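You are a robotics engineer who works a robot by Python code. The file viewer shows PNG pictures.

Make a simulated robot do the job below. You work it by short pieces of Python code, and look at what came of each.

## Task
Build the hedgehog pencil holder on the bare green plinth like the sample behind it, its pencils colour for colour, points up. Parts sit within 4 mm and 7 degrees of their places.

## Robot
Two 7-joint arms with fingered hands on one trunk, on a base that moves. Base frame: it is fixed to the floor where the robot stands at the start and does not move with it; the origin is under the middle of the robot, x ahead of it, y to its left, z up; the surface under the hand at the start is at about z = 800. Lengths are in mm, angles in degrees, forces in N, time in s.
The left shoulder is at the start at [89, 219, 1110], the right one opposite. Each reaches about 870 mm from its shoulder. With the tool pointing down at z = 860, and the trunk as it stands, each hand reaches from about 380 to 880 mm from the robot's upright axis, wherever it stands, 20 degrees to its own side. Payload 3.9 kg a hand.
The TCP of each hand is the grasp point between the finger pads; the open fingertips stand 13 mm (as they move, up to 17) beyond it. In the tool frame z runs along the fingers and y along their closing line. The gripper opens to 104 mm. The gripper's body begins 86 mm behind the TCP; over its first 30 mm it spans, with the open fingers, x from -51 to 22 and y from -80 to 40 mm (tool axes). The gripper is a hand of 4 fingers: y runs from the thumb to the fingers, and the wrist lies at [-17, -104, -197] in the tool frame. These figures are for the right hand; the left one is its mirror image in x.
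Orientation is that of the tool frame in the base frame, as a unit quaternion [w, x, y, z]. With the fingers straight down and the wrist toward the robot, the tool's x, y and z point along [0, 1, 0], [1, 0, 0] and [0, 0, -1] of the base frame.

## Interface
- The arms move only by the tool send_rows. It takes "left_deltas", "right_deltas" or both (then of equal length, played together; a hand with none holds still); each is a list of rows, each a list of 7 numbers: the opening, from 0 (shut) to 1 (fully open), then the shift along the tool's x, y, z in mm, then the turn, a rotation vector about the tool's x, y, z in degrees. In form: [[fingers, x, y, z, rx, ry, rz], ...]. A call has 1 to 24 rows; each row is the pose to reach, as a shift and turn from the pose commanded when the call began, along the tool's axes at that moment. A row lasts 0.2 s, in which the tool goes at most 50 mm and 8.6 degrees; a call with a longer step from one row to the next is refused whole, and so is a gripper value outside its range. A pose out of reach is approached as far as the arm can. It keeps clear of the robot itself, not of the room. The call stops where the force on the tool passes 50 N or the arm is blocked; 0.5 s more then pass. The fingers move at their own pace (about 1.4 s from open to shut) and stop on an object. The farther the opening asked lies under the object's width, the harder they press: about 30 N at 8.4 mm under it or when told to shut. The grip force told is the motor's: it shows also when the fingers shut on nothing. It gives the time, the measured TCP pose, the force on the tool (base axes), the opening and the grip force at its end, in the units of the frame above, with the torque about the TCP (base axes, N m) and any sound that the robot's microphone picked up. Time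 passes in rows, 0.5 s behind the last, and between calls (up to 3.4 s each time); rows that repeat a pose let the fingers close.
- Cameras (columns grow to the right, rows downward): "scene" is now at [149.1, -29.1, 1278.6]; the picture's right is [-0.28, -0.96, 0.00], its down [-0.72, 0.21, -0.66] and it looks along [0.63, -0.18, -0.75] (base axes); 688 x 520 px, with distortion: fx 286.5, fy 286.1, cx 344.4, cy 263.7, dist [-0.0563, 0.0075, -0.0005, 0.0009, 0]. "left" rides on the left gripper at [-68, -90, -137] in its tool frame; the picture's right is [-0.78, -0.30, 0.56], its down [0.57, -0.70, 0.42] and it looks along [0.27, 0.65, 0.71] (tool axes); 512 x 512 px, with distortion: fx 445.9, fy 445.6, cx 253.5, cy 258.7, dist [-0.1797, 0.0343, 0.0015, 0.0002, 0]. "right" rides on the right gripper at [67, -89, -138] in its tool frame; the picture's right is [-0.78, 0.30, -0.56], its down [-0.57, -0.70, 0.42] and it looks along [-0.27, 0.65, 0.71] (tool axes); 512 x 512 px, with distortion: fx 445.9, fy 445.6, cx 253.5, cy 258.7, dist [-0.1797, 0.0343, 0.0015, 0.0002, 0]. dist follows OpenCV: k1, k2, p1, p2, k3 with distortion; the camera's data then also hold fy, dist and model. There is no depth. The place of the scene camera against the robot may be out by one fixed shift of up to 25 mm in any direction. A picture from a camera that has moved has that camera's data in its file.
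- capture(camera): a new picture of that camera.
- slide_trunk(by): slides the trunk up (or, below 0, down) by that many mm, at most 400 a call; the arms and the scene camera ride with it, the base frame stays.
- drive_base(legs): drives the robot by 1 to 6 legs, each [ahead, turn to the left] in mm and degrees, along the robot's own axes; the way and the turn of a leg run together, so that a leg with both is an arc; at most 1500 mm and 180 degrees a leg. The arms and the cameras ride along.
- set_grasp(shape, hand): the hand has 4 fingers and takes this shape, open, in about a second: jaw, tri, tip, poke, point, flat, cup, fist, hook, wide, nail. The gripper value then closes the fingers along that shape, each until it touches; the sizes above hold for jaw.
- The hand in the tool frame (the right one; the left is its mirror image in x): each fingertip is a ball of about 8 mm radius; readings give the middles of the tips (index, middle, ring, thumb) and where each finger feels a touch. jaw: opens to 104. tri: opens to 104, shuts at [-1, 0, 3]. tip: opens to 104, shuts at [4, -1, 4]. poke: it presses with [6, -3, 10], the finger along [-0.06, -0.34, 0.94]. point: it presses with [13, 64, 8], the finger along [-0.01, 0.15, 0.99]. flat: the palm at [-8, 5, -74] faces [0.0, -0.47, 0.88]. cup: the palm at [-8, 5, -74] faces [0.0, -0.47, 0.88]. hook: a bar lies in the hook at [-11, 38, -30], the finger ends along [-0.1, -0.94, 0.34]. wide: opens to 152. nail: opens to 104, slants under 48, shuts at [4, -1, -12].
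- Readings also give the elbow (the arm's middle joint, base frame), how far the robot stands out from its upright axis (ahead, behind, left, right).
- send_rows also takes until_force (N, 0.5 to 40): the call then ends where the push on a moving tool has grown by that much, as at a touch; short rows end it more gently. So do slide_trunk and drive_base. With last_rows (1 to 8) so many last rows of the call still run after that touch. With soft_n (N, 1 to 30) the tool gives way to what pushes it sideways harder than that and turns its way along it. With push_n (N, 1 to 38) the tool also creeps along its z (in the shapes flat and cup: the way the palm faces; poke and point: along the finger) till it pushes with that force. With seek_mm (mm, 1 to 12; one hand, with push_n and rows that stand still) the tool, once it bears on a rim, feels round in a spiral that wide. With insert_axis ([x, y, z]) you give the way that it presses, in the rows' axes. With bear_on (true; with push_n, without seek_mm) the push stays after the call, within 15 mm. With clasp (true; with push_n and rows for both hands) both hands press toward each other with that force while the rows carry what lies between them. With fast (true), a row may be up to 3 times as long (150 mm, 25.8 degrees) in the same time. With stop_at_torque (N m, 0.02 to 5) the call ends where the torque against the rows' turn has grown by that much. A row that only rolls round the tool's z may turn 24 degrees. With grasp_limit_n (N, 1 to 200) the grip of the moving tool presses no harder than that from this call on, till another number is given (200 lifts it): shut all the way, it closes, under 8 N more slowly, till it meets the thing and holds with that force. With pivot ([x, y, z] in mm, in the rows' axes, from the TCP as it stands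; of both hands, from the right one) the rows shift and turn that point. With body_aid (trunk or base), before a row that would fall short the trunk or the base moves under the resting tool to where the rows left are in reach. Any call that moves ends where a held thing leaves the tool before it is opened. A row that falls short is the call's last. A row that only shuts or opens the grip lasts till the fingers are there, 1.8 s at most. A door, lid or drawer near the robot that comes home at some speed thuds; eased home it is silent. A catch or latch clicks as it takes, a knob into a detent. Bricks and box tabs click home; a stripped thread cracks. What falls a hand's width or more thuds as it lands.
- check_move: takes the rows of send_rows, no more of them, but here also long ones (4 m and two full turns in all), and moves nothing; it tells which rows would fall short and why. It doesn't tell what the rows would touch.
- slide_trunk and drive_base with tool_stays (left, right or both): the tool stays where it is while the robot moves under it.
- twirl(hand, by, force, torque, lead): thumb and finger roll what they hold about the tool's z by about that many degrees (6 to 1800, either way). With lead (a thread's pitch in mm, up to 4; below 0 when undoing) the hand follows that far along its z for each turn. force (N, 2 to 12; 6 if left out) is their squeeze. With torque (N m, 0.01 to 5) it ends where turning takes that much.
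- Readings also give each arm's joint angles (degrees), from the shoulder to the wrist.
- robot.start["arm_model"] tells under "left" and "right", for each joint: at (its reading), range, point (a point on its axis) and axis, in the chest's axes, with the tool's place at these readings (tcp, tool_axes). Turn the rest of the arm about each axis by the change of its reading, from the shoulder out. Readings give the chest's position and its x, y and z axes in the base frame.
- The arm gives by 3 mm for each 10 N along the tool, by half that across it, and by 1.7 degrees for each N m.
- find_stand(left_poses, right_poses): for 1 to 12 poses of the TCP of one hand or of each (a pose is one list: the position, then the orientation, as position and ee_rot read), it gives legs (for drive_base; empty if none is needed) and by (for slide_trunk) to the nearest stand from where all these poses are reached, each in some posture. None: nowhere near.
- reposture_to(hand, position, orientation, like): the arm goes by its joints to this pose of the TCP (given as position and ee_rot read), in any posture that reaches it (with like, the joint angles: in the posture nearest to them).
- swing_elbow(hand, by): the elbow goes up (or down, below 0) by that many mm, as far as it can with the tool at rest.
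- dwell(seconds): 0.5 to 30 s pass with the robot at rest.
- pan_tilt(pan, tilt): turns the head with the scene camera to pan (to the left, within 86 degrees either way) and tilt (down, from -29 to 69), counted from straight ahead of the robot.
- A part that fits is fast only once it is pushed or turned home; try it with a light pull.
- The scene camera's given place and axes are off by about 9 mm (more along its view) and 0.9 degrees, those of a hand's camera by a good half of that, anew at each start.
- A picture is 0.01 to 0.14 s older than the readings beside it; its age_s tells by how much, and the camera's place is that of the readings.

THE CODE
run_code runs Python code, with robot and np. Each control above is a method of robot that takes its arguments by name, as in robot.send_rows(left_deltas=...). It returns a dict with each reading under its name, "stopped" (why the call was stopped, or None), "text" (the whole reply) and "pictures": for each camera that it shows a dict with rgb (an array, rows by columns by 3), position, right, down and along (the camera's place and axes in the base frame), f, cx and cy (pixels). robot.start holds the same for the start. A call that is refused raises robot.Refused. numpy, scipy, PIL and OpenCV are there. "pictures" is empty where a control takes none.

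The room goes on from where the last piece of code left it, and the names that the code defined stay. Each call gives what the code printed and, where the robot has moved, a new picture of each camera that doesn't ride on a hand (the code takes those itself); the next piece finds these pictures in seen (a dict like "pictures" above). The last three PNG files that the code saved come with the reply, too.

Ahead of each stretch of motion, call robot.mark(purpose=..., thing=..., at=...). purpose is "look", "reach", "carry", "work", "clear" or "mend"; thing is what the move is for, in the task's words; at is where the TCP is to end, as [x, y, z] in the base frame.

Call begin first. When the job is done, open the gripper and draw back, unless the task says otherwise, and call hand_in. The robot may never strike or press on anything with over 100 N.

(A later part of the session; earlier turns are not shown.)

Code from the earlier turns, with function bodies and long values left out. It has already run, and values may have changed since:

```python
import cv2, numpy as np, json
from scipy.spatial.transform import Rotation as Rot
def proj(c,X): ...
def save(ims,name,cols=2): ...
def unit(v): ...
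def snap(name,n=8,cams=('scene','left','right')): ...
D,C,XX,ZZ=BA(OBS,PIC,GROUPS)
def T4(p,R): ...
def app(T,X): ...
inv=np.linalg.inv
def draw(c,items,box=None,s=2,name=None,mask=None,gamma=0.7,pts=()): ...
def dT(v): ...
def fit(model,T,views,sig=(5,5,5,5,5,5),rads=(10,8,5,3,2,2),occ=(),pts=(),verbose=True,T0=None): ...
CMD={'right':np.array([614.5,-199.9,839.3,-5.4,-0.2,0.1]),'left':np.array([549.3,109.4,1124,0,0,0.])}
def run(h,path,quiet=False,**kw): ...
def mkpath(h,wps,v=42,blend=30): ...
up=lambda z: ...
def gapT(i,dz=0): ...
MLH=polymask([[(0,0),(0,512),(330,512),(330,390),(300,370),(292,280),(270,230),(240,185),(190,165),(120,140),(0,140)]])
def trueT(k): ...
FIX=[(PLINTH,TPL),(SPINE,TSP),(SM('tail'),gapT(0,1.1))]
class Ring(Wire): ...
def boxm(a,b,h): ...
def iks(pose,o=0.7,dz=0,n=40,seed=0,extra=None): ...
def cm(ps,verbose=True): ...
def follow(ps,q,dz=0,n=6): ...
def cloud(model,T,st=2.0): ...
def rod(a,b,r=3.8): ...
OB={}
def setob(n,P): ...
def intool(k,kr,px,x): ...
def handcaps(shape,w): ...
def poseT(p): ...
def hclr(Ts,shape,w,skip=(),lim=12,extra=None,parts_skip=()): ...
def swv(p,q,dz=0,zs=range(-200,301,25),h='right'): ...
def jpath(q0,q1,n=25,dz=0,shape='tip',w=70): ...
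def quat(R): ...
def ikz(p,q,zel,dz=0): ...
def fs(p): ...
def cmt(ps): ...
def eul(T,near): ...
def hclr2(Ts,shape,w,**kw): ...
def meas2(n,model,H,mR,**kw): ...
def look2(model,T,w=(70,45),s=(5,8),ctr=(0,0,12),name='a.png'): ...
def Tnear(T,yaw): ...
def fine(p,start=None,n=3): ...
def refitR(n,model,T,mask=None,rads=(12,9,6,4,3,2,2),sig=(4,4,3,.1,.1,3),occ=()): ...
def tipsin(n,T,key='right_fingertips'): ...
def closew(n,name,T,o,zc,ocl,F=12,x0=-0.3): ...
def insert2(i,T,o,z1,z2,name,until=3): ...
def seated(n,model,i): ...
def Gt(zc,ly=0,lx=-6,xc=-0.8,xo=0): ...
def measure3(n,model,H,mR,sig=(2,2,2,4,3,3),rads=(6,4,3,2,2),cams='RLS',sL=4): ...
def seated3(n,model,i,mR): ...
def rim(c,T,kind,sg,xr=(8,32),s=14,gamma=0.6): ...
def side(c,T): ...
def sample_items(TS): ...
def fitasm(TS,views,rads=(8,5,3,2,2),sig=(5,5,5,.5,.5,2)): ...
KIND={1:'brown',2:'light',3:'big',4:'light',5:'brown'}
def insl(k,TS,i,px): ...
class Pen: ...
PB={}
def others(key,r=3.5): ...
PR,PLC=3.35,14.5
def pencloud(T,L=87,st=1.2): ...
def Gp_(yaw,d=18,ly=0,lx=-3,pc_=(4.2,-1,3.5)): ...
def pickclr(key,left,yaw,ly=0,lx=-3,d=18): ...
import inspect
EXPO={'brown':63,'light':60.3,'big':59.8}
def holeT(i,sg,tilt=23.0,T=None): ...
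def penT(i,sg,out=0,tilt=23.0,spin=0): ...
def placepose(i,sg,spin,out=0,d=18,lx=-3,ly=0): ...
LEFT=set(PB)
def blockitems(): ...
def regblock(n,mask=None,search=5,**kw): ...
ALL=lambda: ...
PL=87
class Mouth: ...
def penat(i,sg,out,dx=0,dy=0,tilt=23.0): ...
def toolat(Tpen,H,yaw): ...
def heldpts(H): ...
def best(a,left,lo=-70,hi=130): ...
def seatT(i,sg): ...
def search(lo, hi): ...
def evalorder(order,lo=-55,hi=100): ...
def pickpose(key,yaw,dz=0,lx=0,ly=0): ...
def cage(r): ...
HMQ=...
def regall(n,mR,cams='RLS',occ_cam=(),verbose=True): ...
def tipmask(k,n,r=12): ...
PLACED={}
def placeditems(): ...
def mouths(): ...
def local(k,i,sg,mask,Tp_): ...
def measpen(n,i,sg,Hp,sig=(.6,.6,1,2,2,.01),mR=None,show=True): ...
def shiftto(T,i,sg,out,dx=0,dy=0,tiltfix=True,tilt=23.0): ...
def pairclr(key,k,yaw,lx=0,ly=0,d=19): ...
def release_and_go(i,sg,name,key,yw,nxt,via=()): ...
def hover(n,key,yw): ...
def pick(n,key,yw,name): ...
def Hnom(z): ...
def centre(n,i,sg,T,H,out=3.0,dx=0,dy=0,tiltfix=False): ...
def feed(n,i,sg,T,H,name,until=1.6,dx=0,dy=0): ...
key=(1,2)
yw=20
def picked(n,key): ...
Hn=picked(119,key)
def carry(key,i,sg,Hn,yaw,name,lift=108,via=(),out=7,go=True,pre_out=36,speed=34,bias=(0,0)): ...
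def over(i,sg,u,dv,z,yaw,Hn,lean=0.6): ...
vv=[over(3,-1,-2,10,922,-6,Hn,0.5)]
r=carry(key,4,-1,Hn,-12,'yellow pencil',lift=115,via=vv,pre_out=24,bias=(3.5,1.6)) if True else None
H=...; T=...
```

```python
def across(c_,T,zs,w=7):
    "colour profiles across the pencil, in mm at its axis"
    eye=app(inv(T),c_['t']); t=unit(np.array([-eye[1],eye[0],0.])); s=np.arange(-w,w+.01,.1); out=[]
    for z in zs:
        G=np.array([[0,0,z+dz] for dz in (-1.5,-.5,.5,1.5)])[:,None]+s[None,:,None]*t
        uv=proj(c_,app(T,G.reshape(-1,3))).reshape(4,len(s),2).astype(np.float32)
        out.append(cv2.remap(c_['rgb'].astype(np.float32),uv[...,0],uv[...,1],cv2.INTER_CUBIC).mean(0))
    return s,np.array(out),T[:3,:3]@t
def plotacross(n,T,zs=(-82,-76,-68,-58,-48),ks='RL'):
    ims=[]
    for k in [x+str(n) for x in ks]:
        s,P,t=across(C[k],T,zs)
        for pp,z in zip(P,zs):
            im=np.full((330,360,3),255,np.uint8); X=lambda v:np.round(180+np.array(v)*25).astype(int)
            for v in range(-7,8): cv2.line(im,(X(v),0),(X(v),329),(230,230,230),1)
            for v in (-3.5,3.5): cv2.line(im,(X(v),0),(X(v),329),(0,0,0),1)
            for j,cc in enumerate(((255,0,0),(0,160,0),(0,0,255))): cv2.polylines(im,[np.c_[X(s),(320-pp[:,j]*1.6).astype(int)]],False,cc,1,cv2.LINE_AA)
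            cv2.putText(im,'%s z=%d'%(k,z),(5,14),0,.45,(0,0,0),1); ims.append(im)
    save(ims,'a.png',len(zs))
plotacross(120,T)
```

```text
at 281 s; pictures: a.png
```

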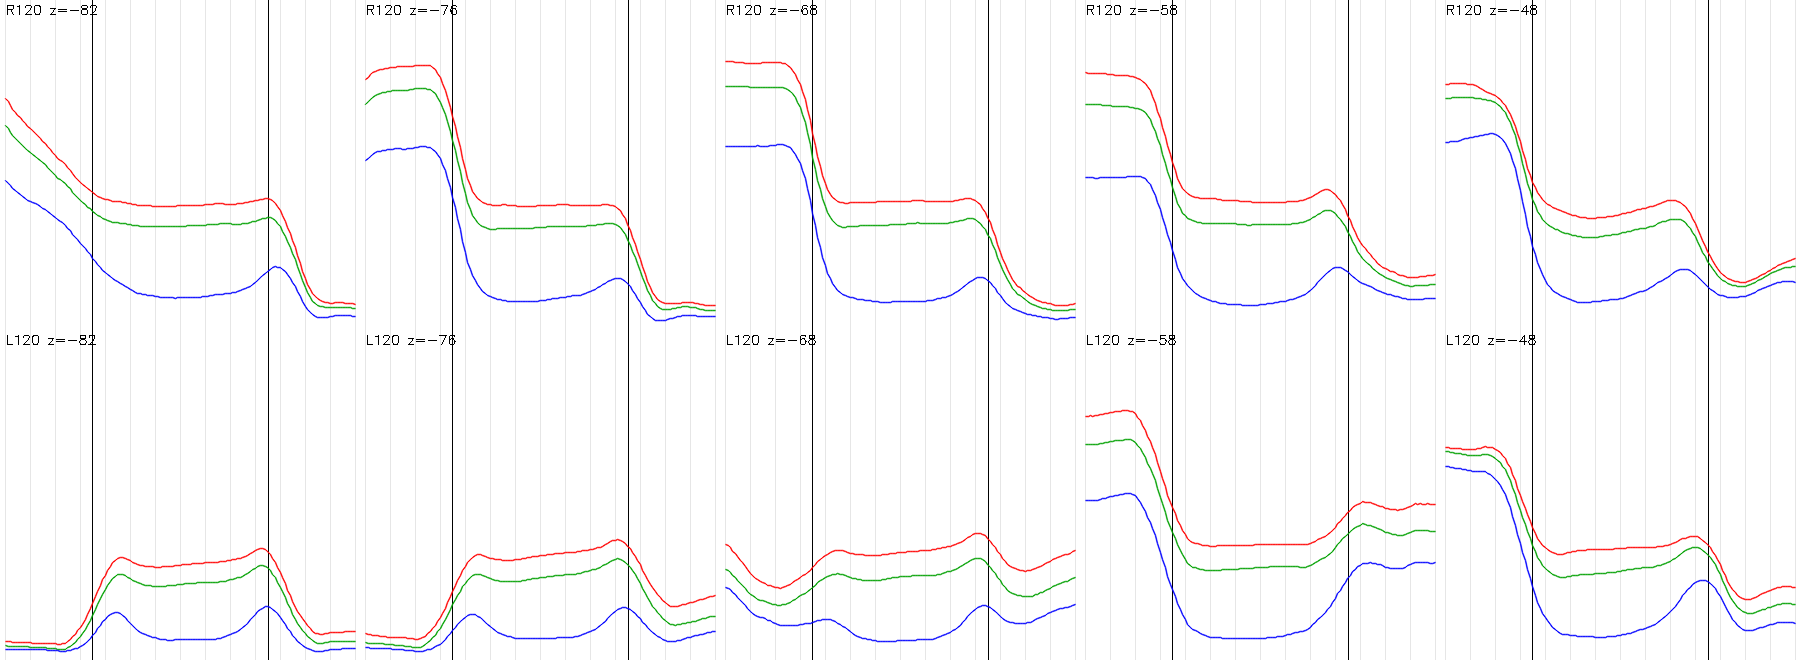

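```python
PEN=[Pen(3.55,PLC,PL)]
T,H=measpen(120,4,-1,H,sig=(1.5,1.5,1.5,6,6,.01))
import shutil; shutil.copy('a.png','b.png')
plotacross(120,T)
```

```text
reg R120 [1.6, 2.42, -2.02, 0.15, -0.24, 0.03] n 1017 med 0.31
reg L120 [-0.62, 0.04, -1.65, 0.13, 0.09, 0.04] n 1048 med 0.23
fit [476.72, 49.46, 964.47, 78.4, -19.51, 3.73] n [51, 80] med px 0.22 sd [0.8, 0.58, 0.68, 0.55, 0.68, 0.01]
local [ 0.1 -0.1] [ 0.1 -0.1] | END in hole [-4.22, -0.26, 7.06] tilt [3.2, 0.7] | held point [-1.3, 6.4, -12.7] end [-1.7, -2.4, 73.9]
at 281 s; pictures: b.png, a.png
```

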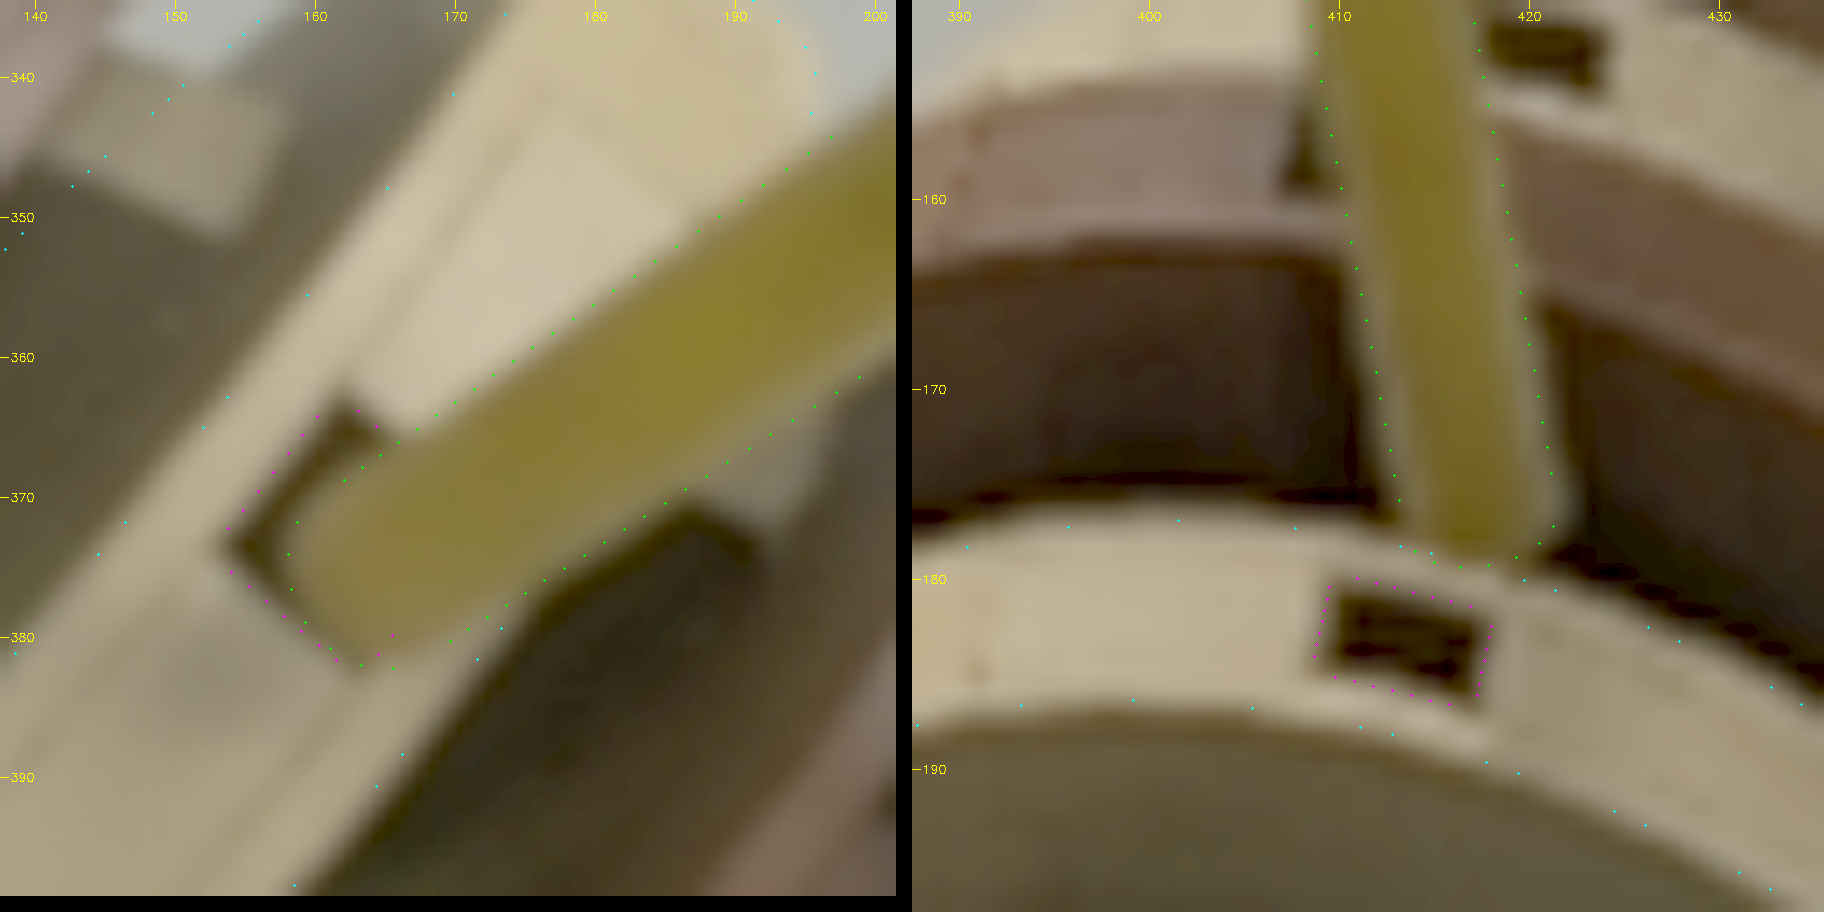

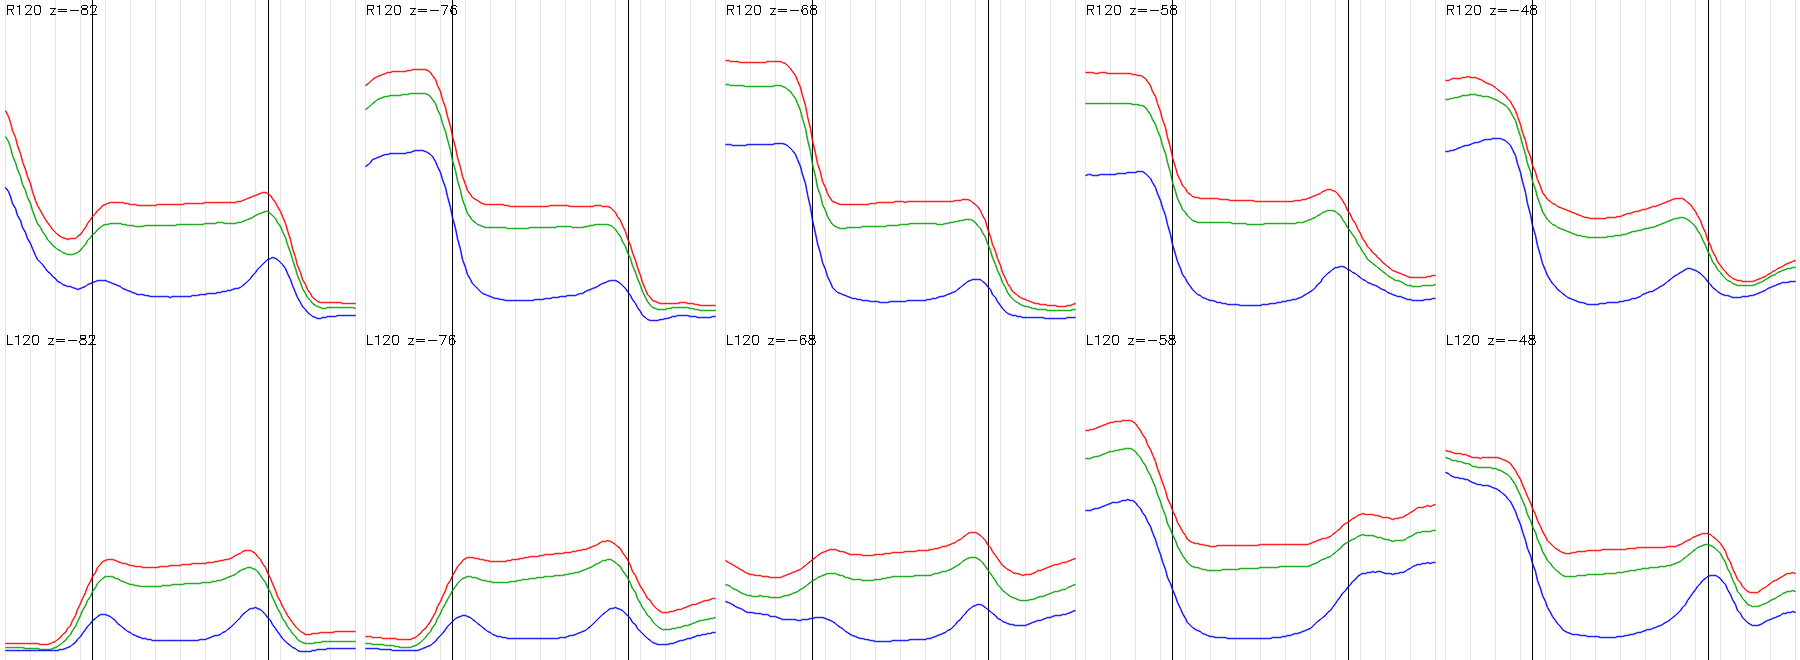

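```python
measpen.__defaults__=((1.2,1.2,1.2,4,4,.01),None,True)
T,H=centre(121,4,-1,T,H,tiltfix=True)
```

```text
[ 1.4 -1.2 -3.5  0.1 -3.2  0.2]
t 281.6 stop: None | right [481.78, 49.71, 945.1, -11.77, -28.46, -3.53] F [0.0, 0.5, -1.1] T [0.01, 0.02, -0.02] open 0.0 grip 1.8 {'right_touch': [[1.6, 5.7, 3.7], [-4.7, 3.8, 3.6], None, [-2.0, 1.3, 2.6]]}
   err [-1.33, 1.19, -2.16, 0.14, -0.17, -0.37]
   cage centre [-1.6  4.8] yo 1.6 dy 12.8 spread 17.4 [[1.6, 5.7, 3.7], [-4.7, 3.8, 3.6], None, [-2.0, 1.3, 2.6]]
reg R121 [3.61, 1.6, -3.13, 0.11, -0.15, 0.1] n 990 med 0.32
reg L121 [-0.54, -0.09, -1.69, 0.14, 0.09, 0.04] n 1045 med 0.23
fit [477.45, 48.25, 961.71, 78.22, -22.7, 3.75] n [54, 78] med px 0.12 sd [0.68, 0.56, 0.65, 0.53, 0.58, 0.01]
local [ 0. -0.] [ 0.2 -0. ] | END in hole [0.51, -0.52, 3.96] tilt [0.0, 0.3] | held point [-1.1, 6.3, -12.9] end [-1.7, -2.5, 73.7]
at 282 s; pictures: scene, a.png
```

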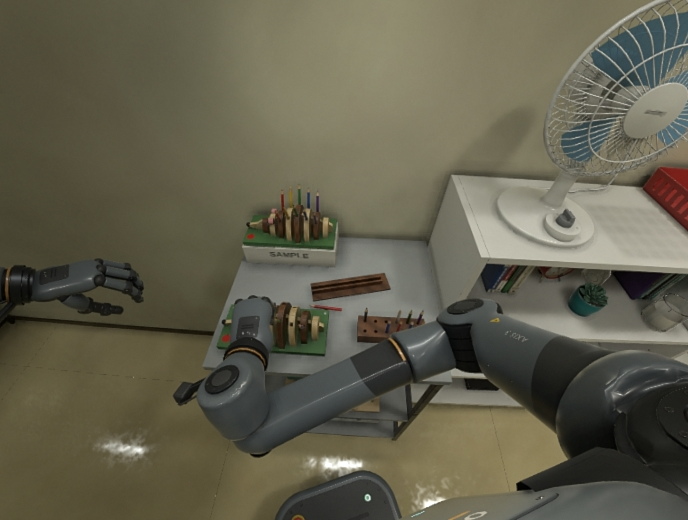

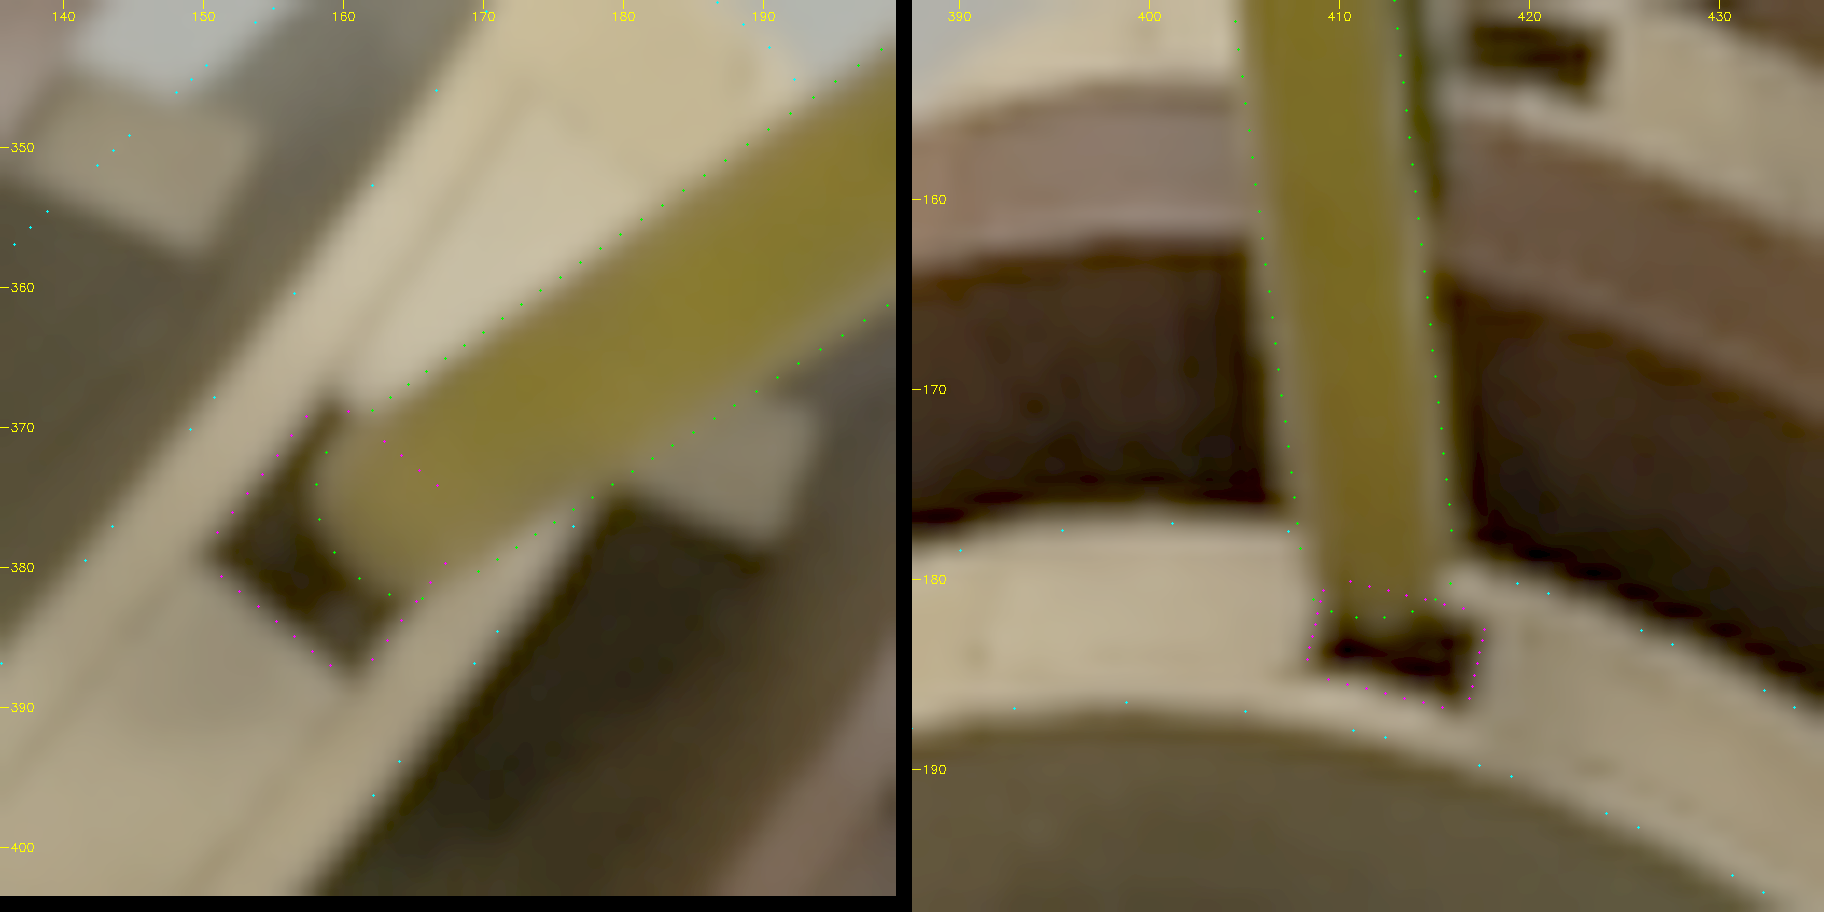

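```python
src=inspect.getsource(feed).replace('(2,0.5,-1,-3,-6,-10,-14,-18)','(3,2,0.5,-1,-3,-6,-10,-14,-18)').replace('T,H=measpen(n,i,sg,H,show=False)','T,H=measpen(n,i,sg,H,sig=(.6,.6,1,1.5,1.5,.01),show=False)'); FEEDSRC=src; exec(src)
T,H=feed(122,4,-1,T,H,'yellow pencil')
```

```text
{'n3-1:ring': 1.7}
t 285.2 stop: stopped in row 14 (right hand): the force on the tool changed by as much as was asked; the commanded pose now lies on the row's line, as far along as the tool got | right [493.04, 46.01, 916.2, -11.87, -28.38, -2.98] F [0.1, 0.7, 0.1] T [0.01, 0.01, -0.01] open 0.0 grip 1.7 {'right_touch': [[2.9, 4.8, 3.3], [-4.9, 4.5, 3.2], None, [-1.9, 0.6, 2.7]], 'stopped in row 14 (right hand)': "the force on the tool changed by as much as was asked; the commanded pose now lies on the row's line, as far along as the tool got"}
   err [0.0, 0.0, 0.0, 0.0, 0.0, 0.0]
   cage centre [-1.   4.1] yo 2.3 dy 12.8 spread 17.4 [[2.9, 4.8, 3.3], [-4.9, 4.5, 3.2], None, [-1.9, 0.6, 2.7]]
axial force 0.1 floor at -26.700000000000003
reg R122 [3.0, 1.98, -3.19, 0.14, -0.24, 0.07] n 941 med 0.35
reg L122 [-0.59, -0.05, -1.72, 0.14, 0.09, 0.03] n 1009 med 0.22
fit [488.76, 44.77, 932.17, 78.09, -22.87, 3.47] n [11, 36] med px 0.22 sd [0.55, 0.52, 1.0, 0.7, 0.65, 0.01]
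local [ 0.1 -0.1] [ 0.1 -0.1] | END in hole [0.05, 0.42, -27.85] tilt [-0.1, 0.0] | held point [-1.1, 6.4, -12.9] end [-2.2, -1.9, 73.7]
sync [-3.76, -0.94, 1.57, 0.24, 0.02, 0.16]
at 285 s; pictures: scene, a.png
```

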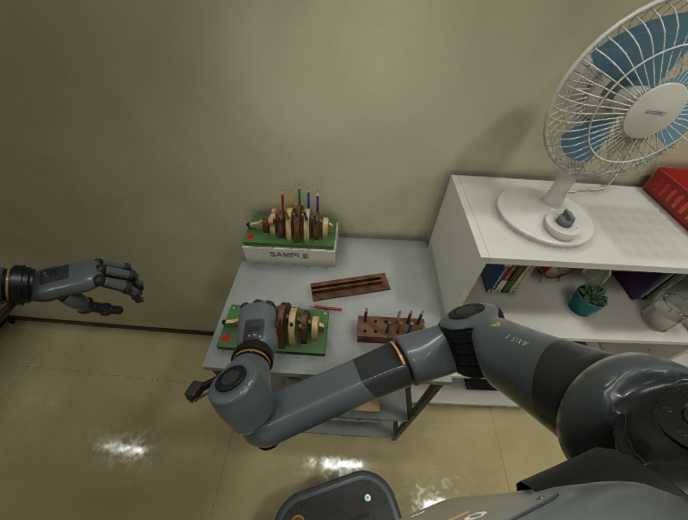

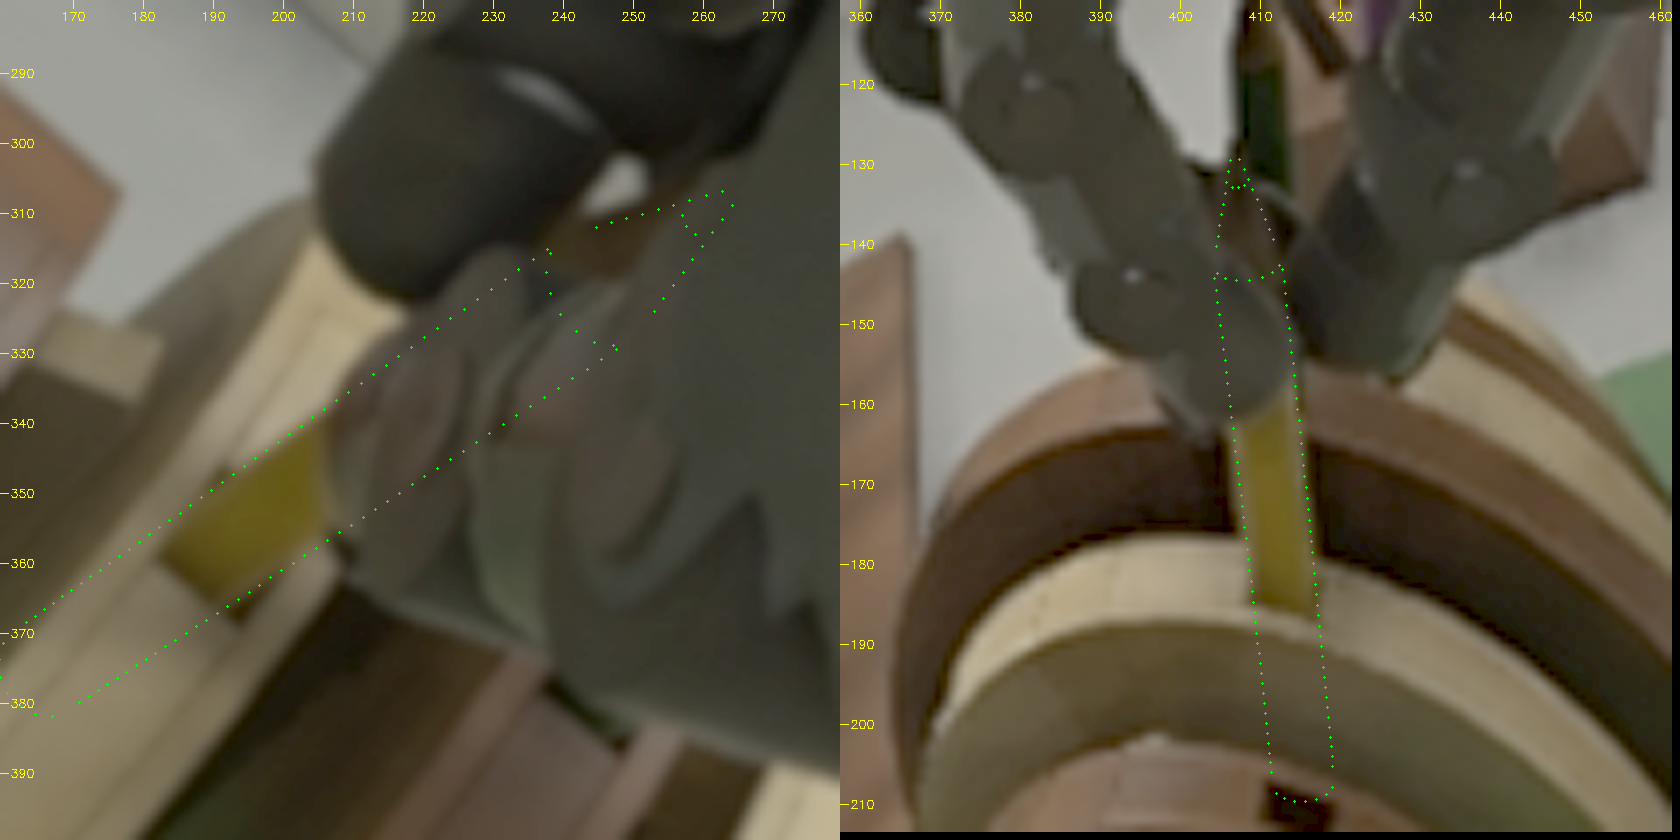

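```python
DP=20.3
key=(0,2); yw=-8
r=release_and_go(4,-1,'yellow pencil',key,yw,'blue pencil')
if r: hover(123,key,yw)
```

```text
12 {'p02:idxtip': 12.0, 'p02:midtip': 11.3}
    every row is in reach
t 286.2 stop: None | right [493.14, 46.01, 916.3, -11.87, -28.38, -2.98] F [-0.3, 0.4, -0.1] T [0.02, 0.02, 0.01] open 9.4 grip 0.1 {'right_mean force': [-0.19, -0.05, -0.23]}
[[7.8, 13.2, 4.2], [-11.1, 13.8, 3.7], [-29.8, -7.2, -54.8], [-0.2, -14.5, 3.0]]
t 289.1 stop: None | right [437.53, -220.68, 908.72, -7.9, -0.26, -0.08] F [0.2, 0.7, 0.0] T [-0.02, 0.02, 0.01] open 9.4 grip 0.1 {}
   err [3.71, 0.3, -1.19, 0.1, -0.26, -0.08]
[[7.8, 13.2, 4.2], [-11.2, 12.9, 4.5], [-29.8, -7.2, -54.8], [-0.2, -14.5, 3.0]]
reg R123 [2.53, -1.0, -2.78, -0.05, -0.13, 0.03] n 606 med 0.32
[ 436.9 -220.9  912.3   -7.9   -0.2    0. ] [ 433.8 -221.   909.9   -8.     0.     0. ]
reg L123 [-0.61, -0.1, -1.77, 0.14, 0.09, 0.04] n 1051 med 0.23
at 289 s; pictures: scene, a.png
```

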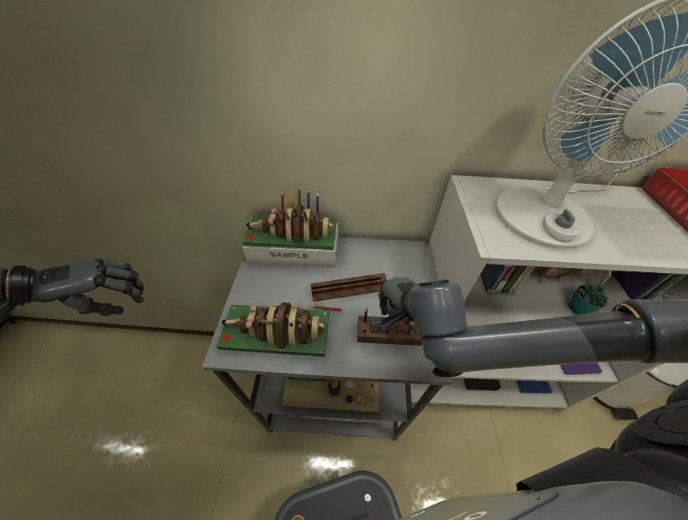

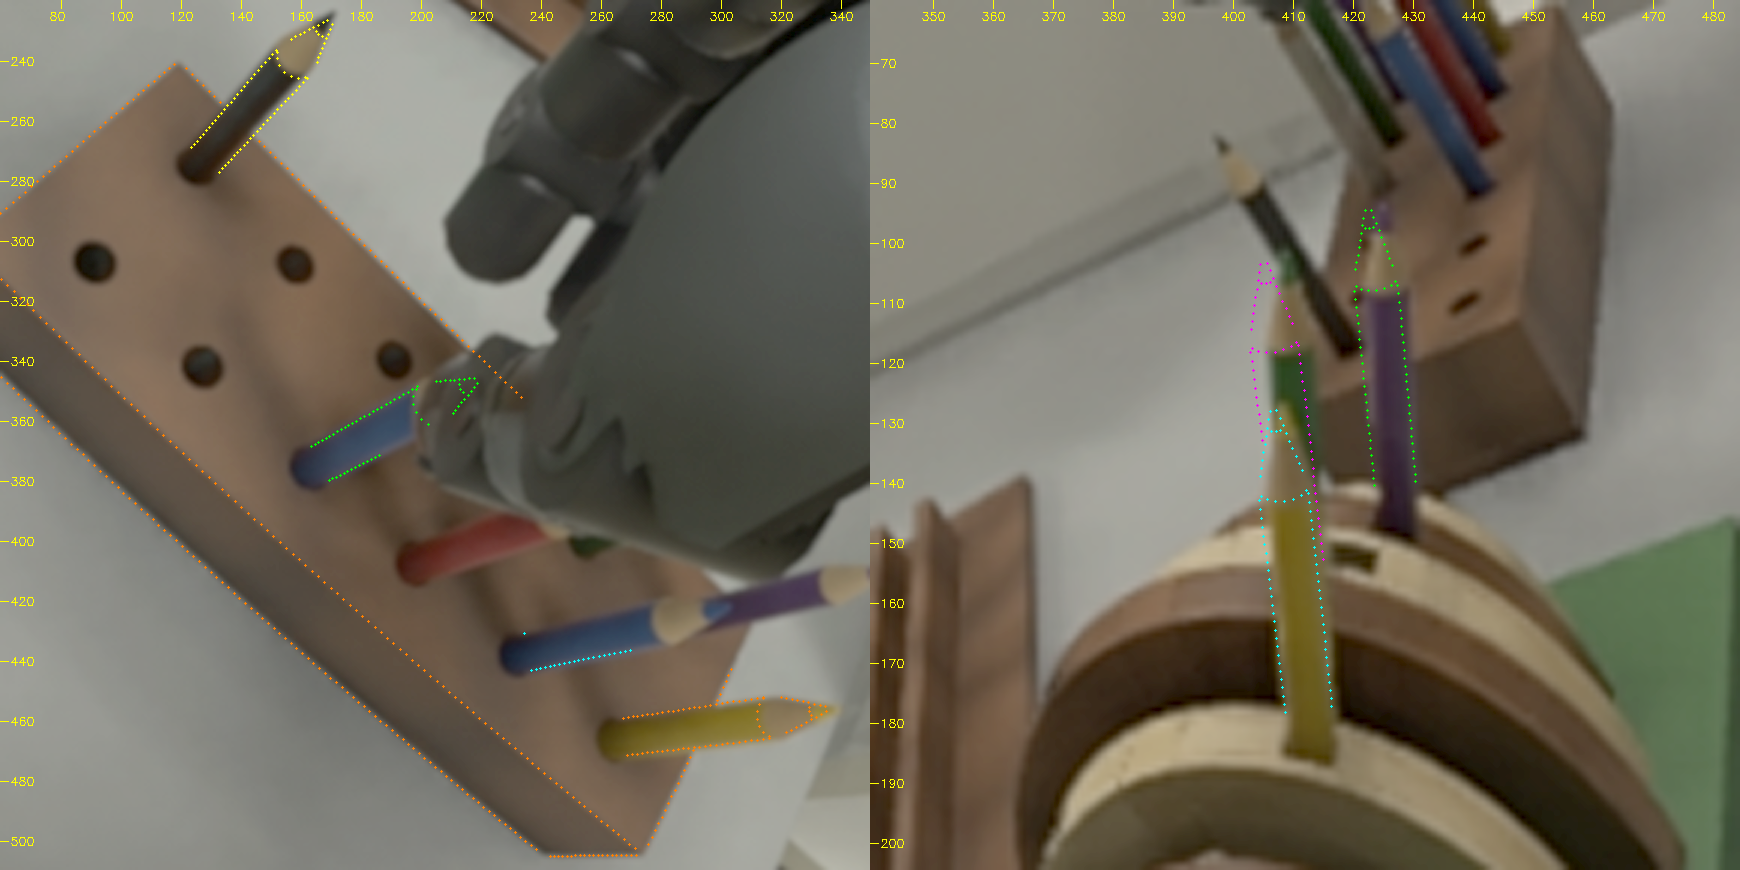

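```python
r=pick(123,key,yw,'blue pencil')
def Hnom(z): 
    R=Rot.from_euler('x',3.0,degrees=True).as_matrix()@np.diag([1,-1,-1.]); return T4([-1.7,4.8,z],R)
Hn=picked(124,key)
vv=[over(1,-1,-2,10,915,-20,Hn,0.6)]
carry(key,2,-1,Hn,-23,'blue pencil',lift=112,via=vv,pre_out=24,go=False,bias=(3.5,1.2))
```

```text
sync [3.07, 0.03, 2.36, 0.1, -0.16, 0.03]
4 {'p02:midtip': 3.3, 'p02:idxtip': 4.3, 'p02:thumbtip': 4.5}
t 290.9 stop: None | right [434.28, -220.68, 874.43, -7.93, -0.35, -0.13] F [-0.4, -0.4, 0.3] T [0.01, 0.0, 0.02] open 9.4 grip 0.0 {}
   err [0.47, 0.3, -2.48, 0.07, -0.35, -0.13]
t 291.8 stop: None | right [434.07, -220.53, 874.49, -7.92, -0.34, -0.12] F [0.2, 0.3, 0.3] T [0.02, -0.01, -0.02] open 0.0 grip 2.2 {'right_mean force': [-0.2, 0.0, -0.04], 'right_touch': [[1.6, 3.9, 4.6], [-5.0, 3.7, 4.9], None, [-0.4, 0.5, 2.9]]}
[[7.3, 8.7, 3.8], [-11.4, 5.4, 4.4], [-29.8, -7.2, -54.8], [-0.6, -8.5, 3.8]]
   cage centre [-1.7  3.7] yo 3.3 dy 15.6 spread 18.7 [[1.6, 3.9, 4.6], [-5.0, 3.7, 4.9], None, [-0.4, 0.5, 2.9]]
reg R124 [2.0, -1.53, -2.05, -0.1, -0.14, 0.01] n 587 med 0.37
pencil point in tool [ -2.4   2.1 -16.2]
15 {'n3-1:idxtip': 7.6, 'lightB:held': 8.4, 'big:held': 13.5}
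at 292 s; pictures: scene, a.png
```

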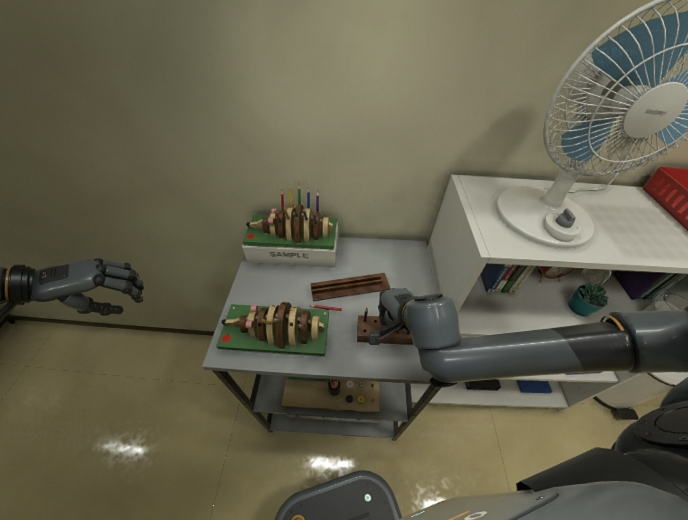

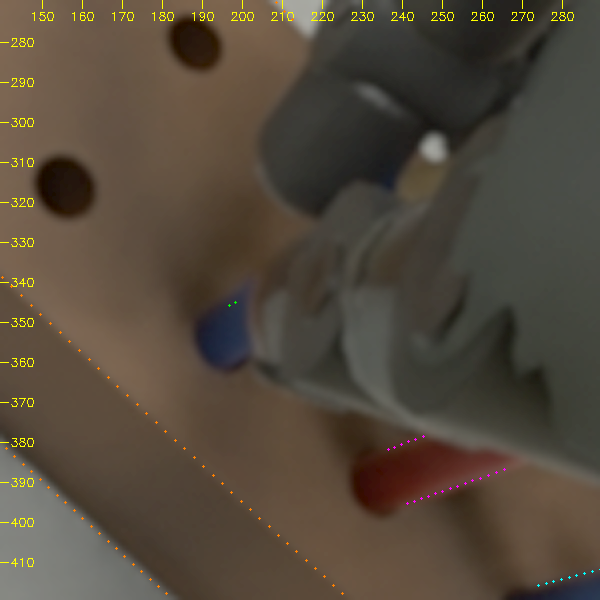

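```python
r=carry(key,2,-1,Hn,-23,'blue pencil',lift=112,via=vv,pre_out=24,bias=(3.5,1.2))
if r and not r['stopped']:
    snap(125,cams=('right','left')); T,H=measpen(125,2,-1,Hn,sig=(1.2,1.2,1.2,5,5,.01)); T,H=measpen(125,2,-1,H)
```

```text
15 {'n3-1:idxtip': 7.6, 'lightB:held': 8.4, 'big:held': 13.5}
    every row is in reach
t 295.6 stop: None | right [467.41, 3.28, 944.85, -22.97, -25.77, 1.44] F [-0.1, 0.3, 0.0] T [-0.01, -0.02, 0.04] open 0.0 grip 2.2 {'right_touch': [[1.6, 6.7, 3.4], [-5.6, 3.4, 4.1], None, [-1.4, 1.3, 3.5]]}
   err [1.78, 0.61, -4.2, 0.03, 0.19, 0.15]
   cage centre [-1.9  4.8] yo 1.9 dy 13.3 spread 19.4 [[1.6, 6.7, 3.4], [-5.6, 3.4, 4.1], None, [-1.4, 1.3, 3.5]]
reg R125 [4.36, 2.88, -3.08, 0.24, -0.37, 0.01] n 1227 med 0.29
reg L125 [-0.6, -0.02, -1.74, 0.14, 0.09, 0.04] n 1041 med 0.22
fit [459.53, 1.6, 963.92, 67.75, -22.54, -2.39] n [48, 76] med px 0.33 sd [0.84, 0.72, 0.76, 0.64, 0.69, 0.01]
local [ 0.2 -0.1] [-0.2 -0.1] | END in hole [-0.04, 2.03, 6.38] tilt [0.4, -1.3] | held point [-1.1, 4.7, -16.9] end [0.1, -0.2, 69.9]
reg R125 [4.36, 2.88, -3.08, 0.24, -0.37, 0.01] n 1230 med 0.29
reg L125 [-0.6, -0.02, -1.74, 0.14, 0.09, 0.04] n 1040 med 0.23
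fit [459.41, 1.99, 964.5, 67.67, -22.45, -2.19] n [46, 77] med px 0.28 sd [0.84, 0.7, 0.72, 0.63, 0.69, 0.01]
local [ 0.2 -0.1] [-0.2 -0.1] | END in hole [-0.18, 2.04, 7.0] tilt [0.5, -1.1] | held point [-0.8, 4.8, -17.6] end [0.1, -0.3, 69.3]
at 296 s; pictures: scene, a.png
```

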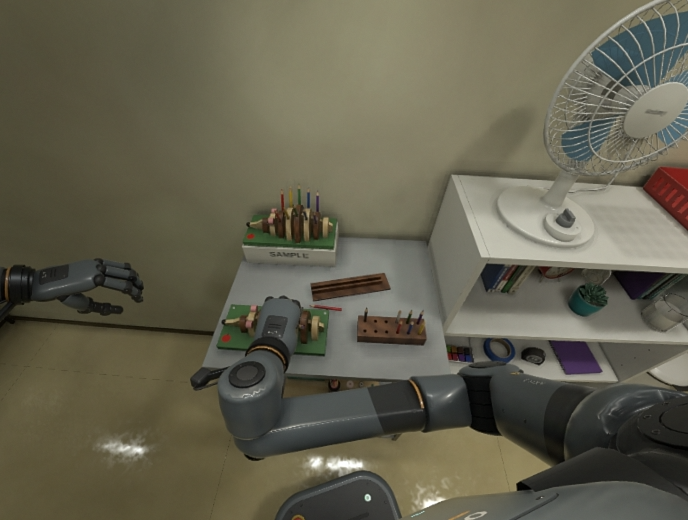

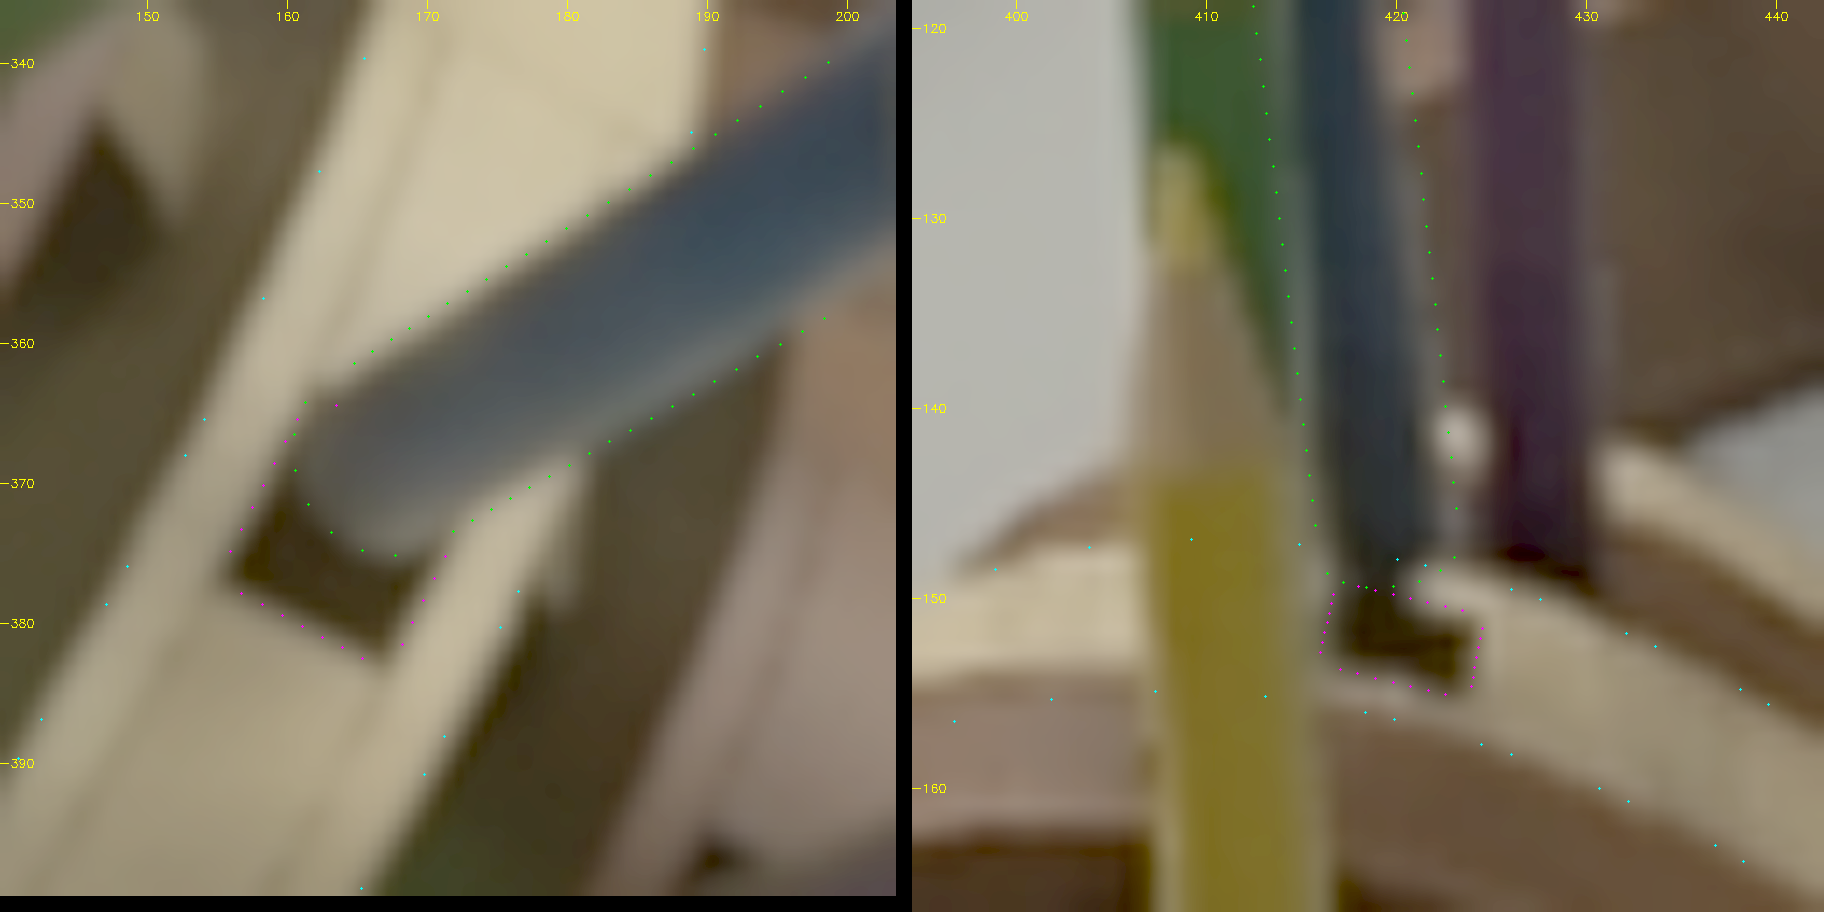

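```python
def refit_placed(views,which=None):
    for (i,sg) in (which or list(PLACED)):
        e=EXPO[KIND[i]]+12
        class Sh(Pen):
            def samples(s,eye): X,Tn=Pen.samples(s,eye-[0,0,e]); return X+[0,0,e],Tn
            def hides(s,X,eye): return Pen.hides(s,X-[0,0,e],eye-[0,0,e])
        occ=FIX+[([Pen(3.55,PLC,PL)],T) for k,T in PLACED.items() if k!=(i,sg)]
        T0=seatT(i,sg)@up(-e); Tf=fit([Sh(3.5,PLC,PL,end=False,zmin=-55)],PLACED[(i,sg)]@up(-e),views,sig=(.4,.4,2,2.5,2.5,.01),rads=(4,3,2,2),occ=occ,T0=T0,verbose=False)@up(e)
        PLACED[(i,sg)]=Tf; setob('n%d%+d'%(i,sg),pencloud(Tf,60)); print((i,sg),'point off',app(inv(seatT(i,sg)),Tf[:3,3]).round(1),'n',[len(m[1]) for m in fit.Ms])
refit_placed([(C['L118'],MLH)],[(1,-1),(3,-1)]); refit_placed([(C['L118'],MLH)],[(3,-1)]); refit_placed([(C['L123'],MLH)],[(4,-1)])
def placeditems(): return [([Pen(3.7,PLC,PL,end=False,zmin=-55)],T) for T in PLACED.values()]
T,H=measpen(125,2,-1,H); shutil.copy('a.png','b.png') if 'shutil' in globals() else None
plotacross(125,T)
```

```text
(1, -1) point off [-1.8  0.4 -0.6] n [80]
(3, -1) point off [-3.3 -0.2 -0.3] n [59]
(3, -1) point off [-3.3 -0.2 -0.3] n [59]
(4, -1) point off [-1.8  0.6 -0.5] n [80]
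reg R125 [4.37, 2.88, -3.09, 0.24, -0.37, 0.01] n 1228 med 0.28
reg L125 [-0.6, -0.01, -1.74, 0.14, 0.09, 0.03] n 1039 med 0.22
fit [460.83, 1.37, 964.11, 67.48, -22.38, -1.73] n [49, 42] med px 0.28 sd [0.85, 0.8, 0.82, 0.73, 0.72, 0.01]
local [ 0.2 -0.1] [-0.1 -0.1] | END in hole [0.96, 1.2, 6.03] tilt [0.6, -0.6] | held point [-0.8, 6.0, -16.5] end [-0.7, 0.9, 70.3]
at 296 s; pictures: b.png, a.png
```

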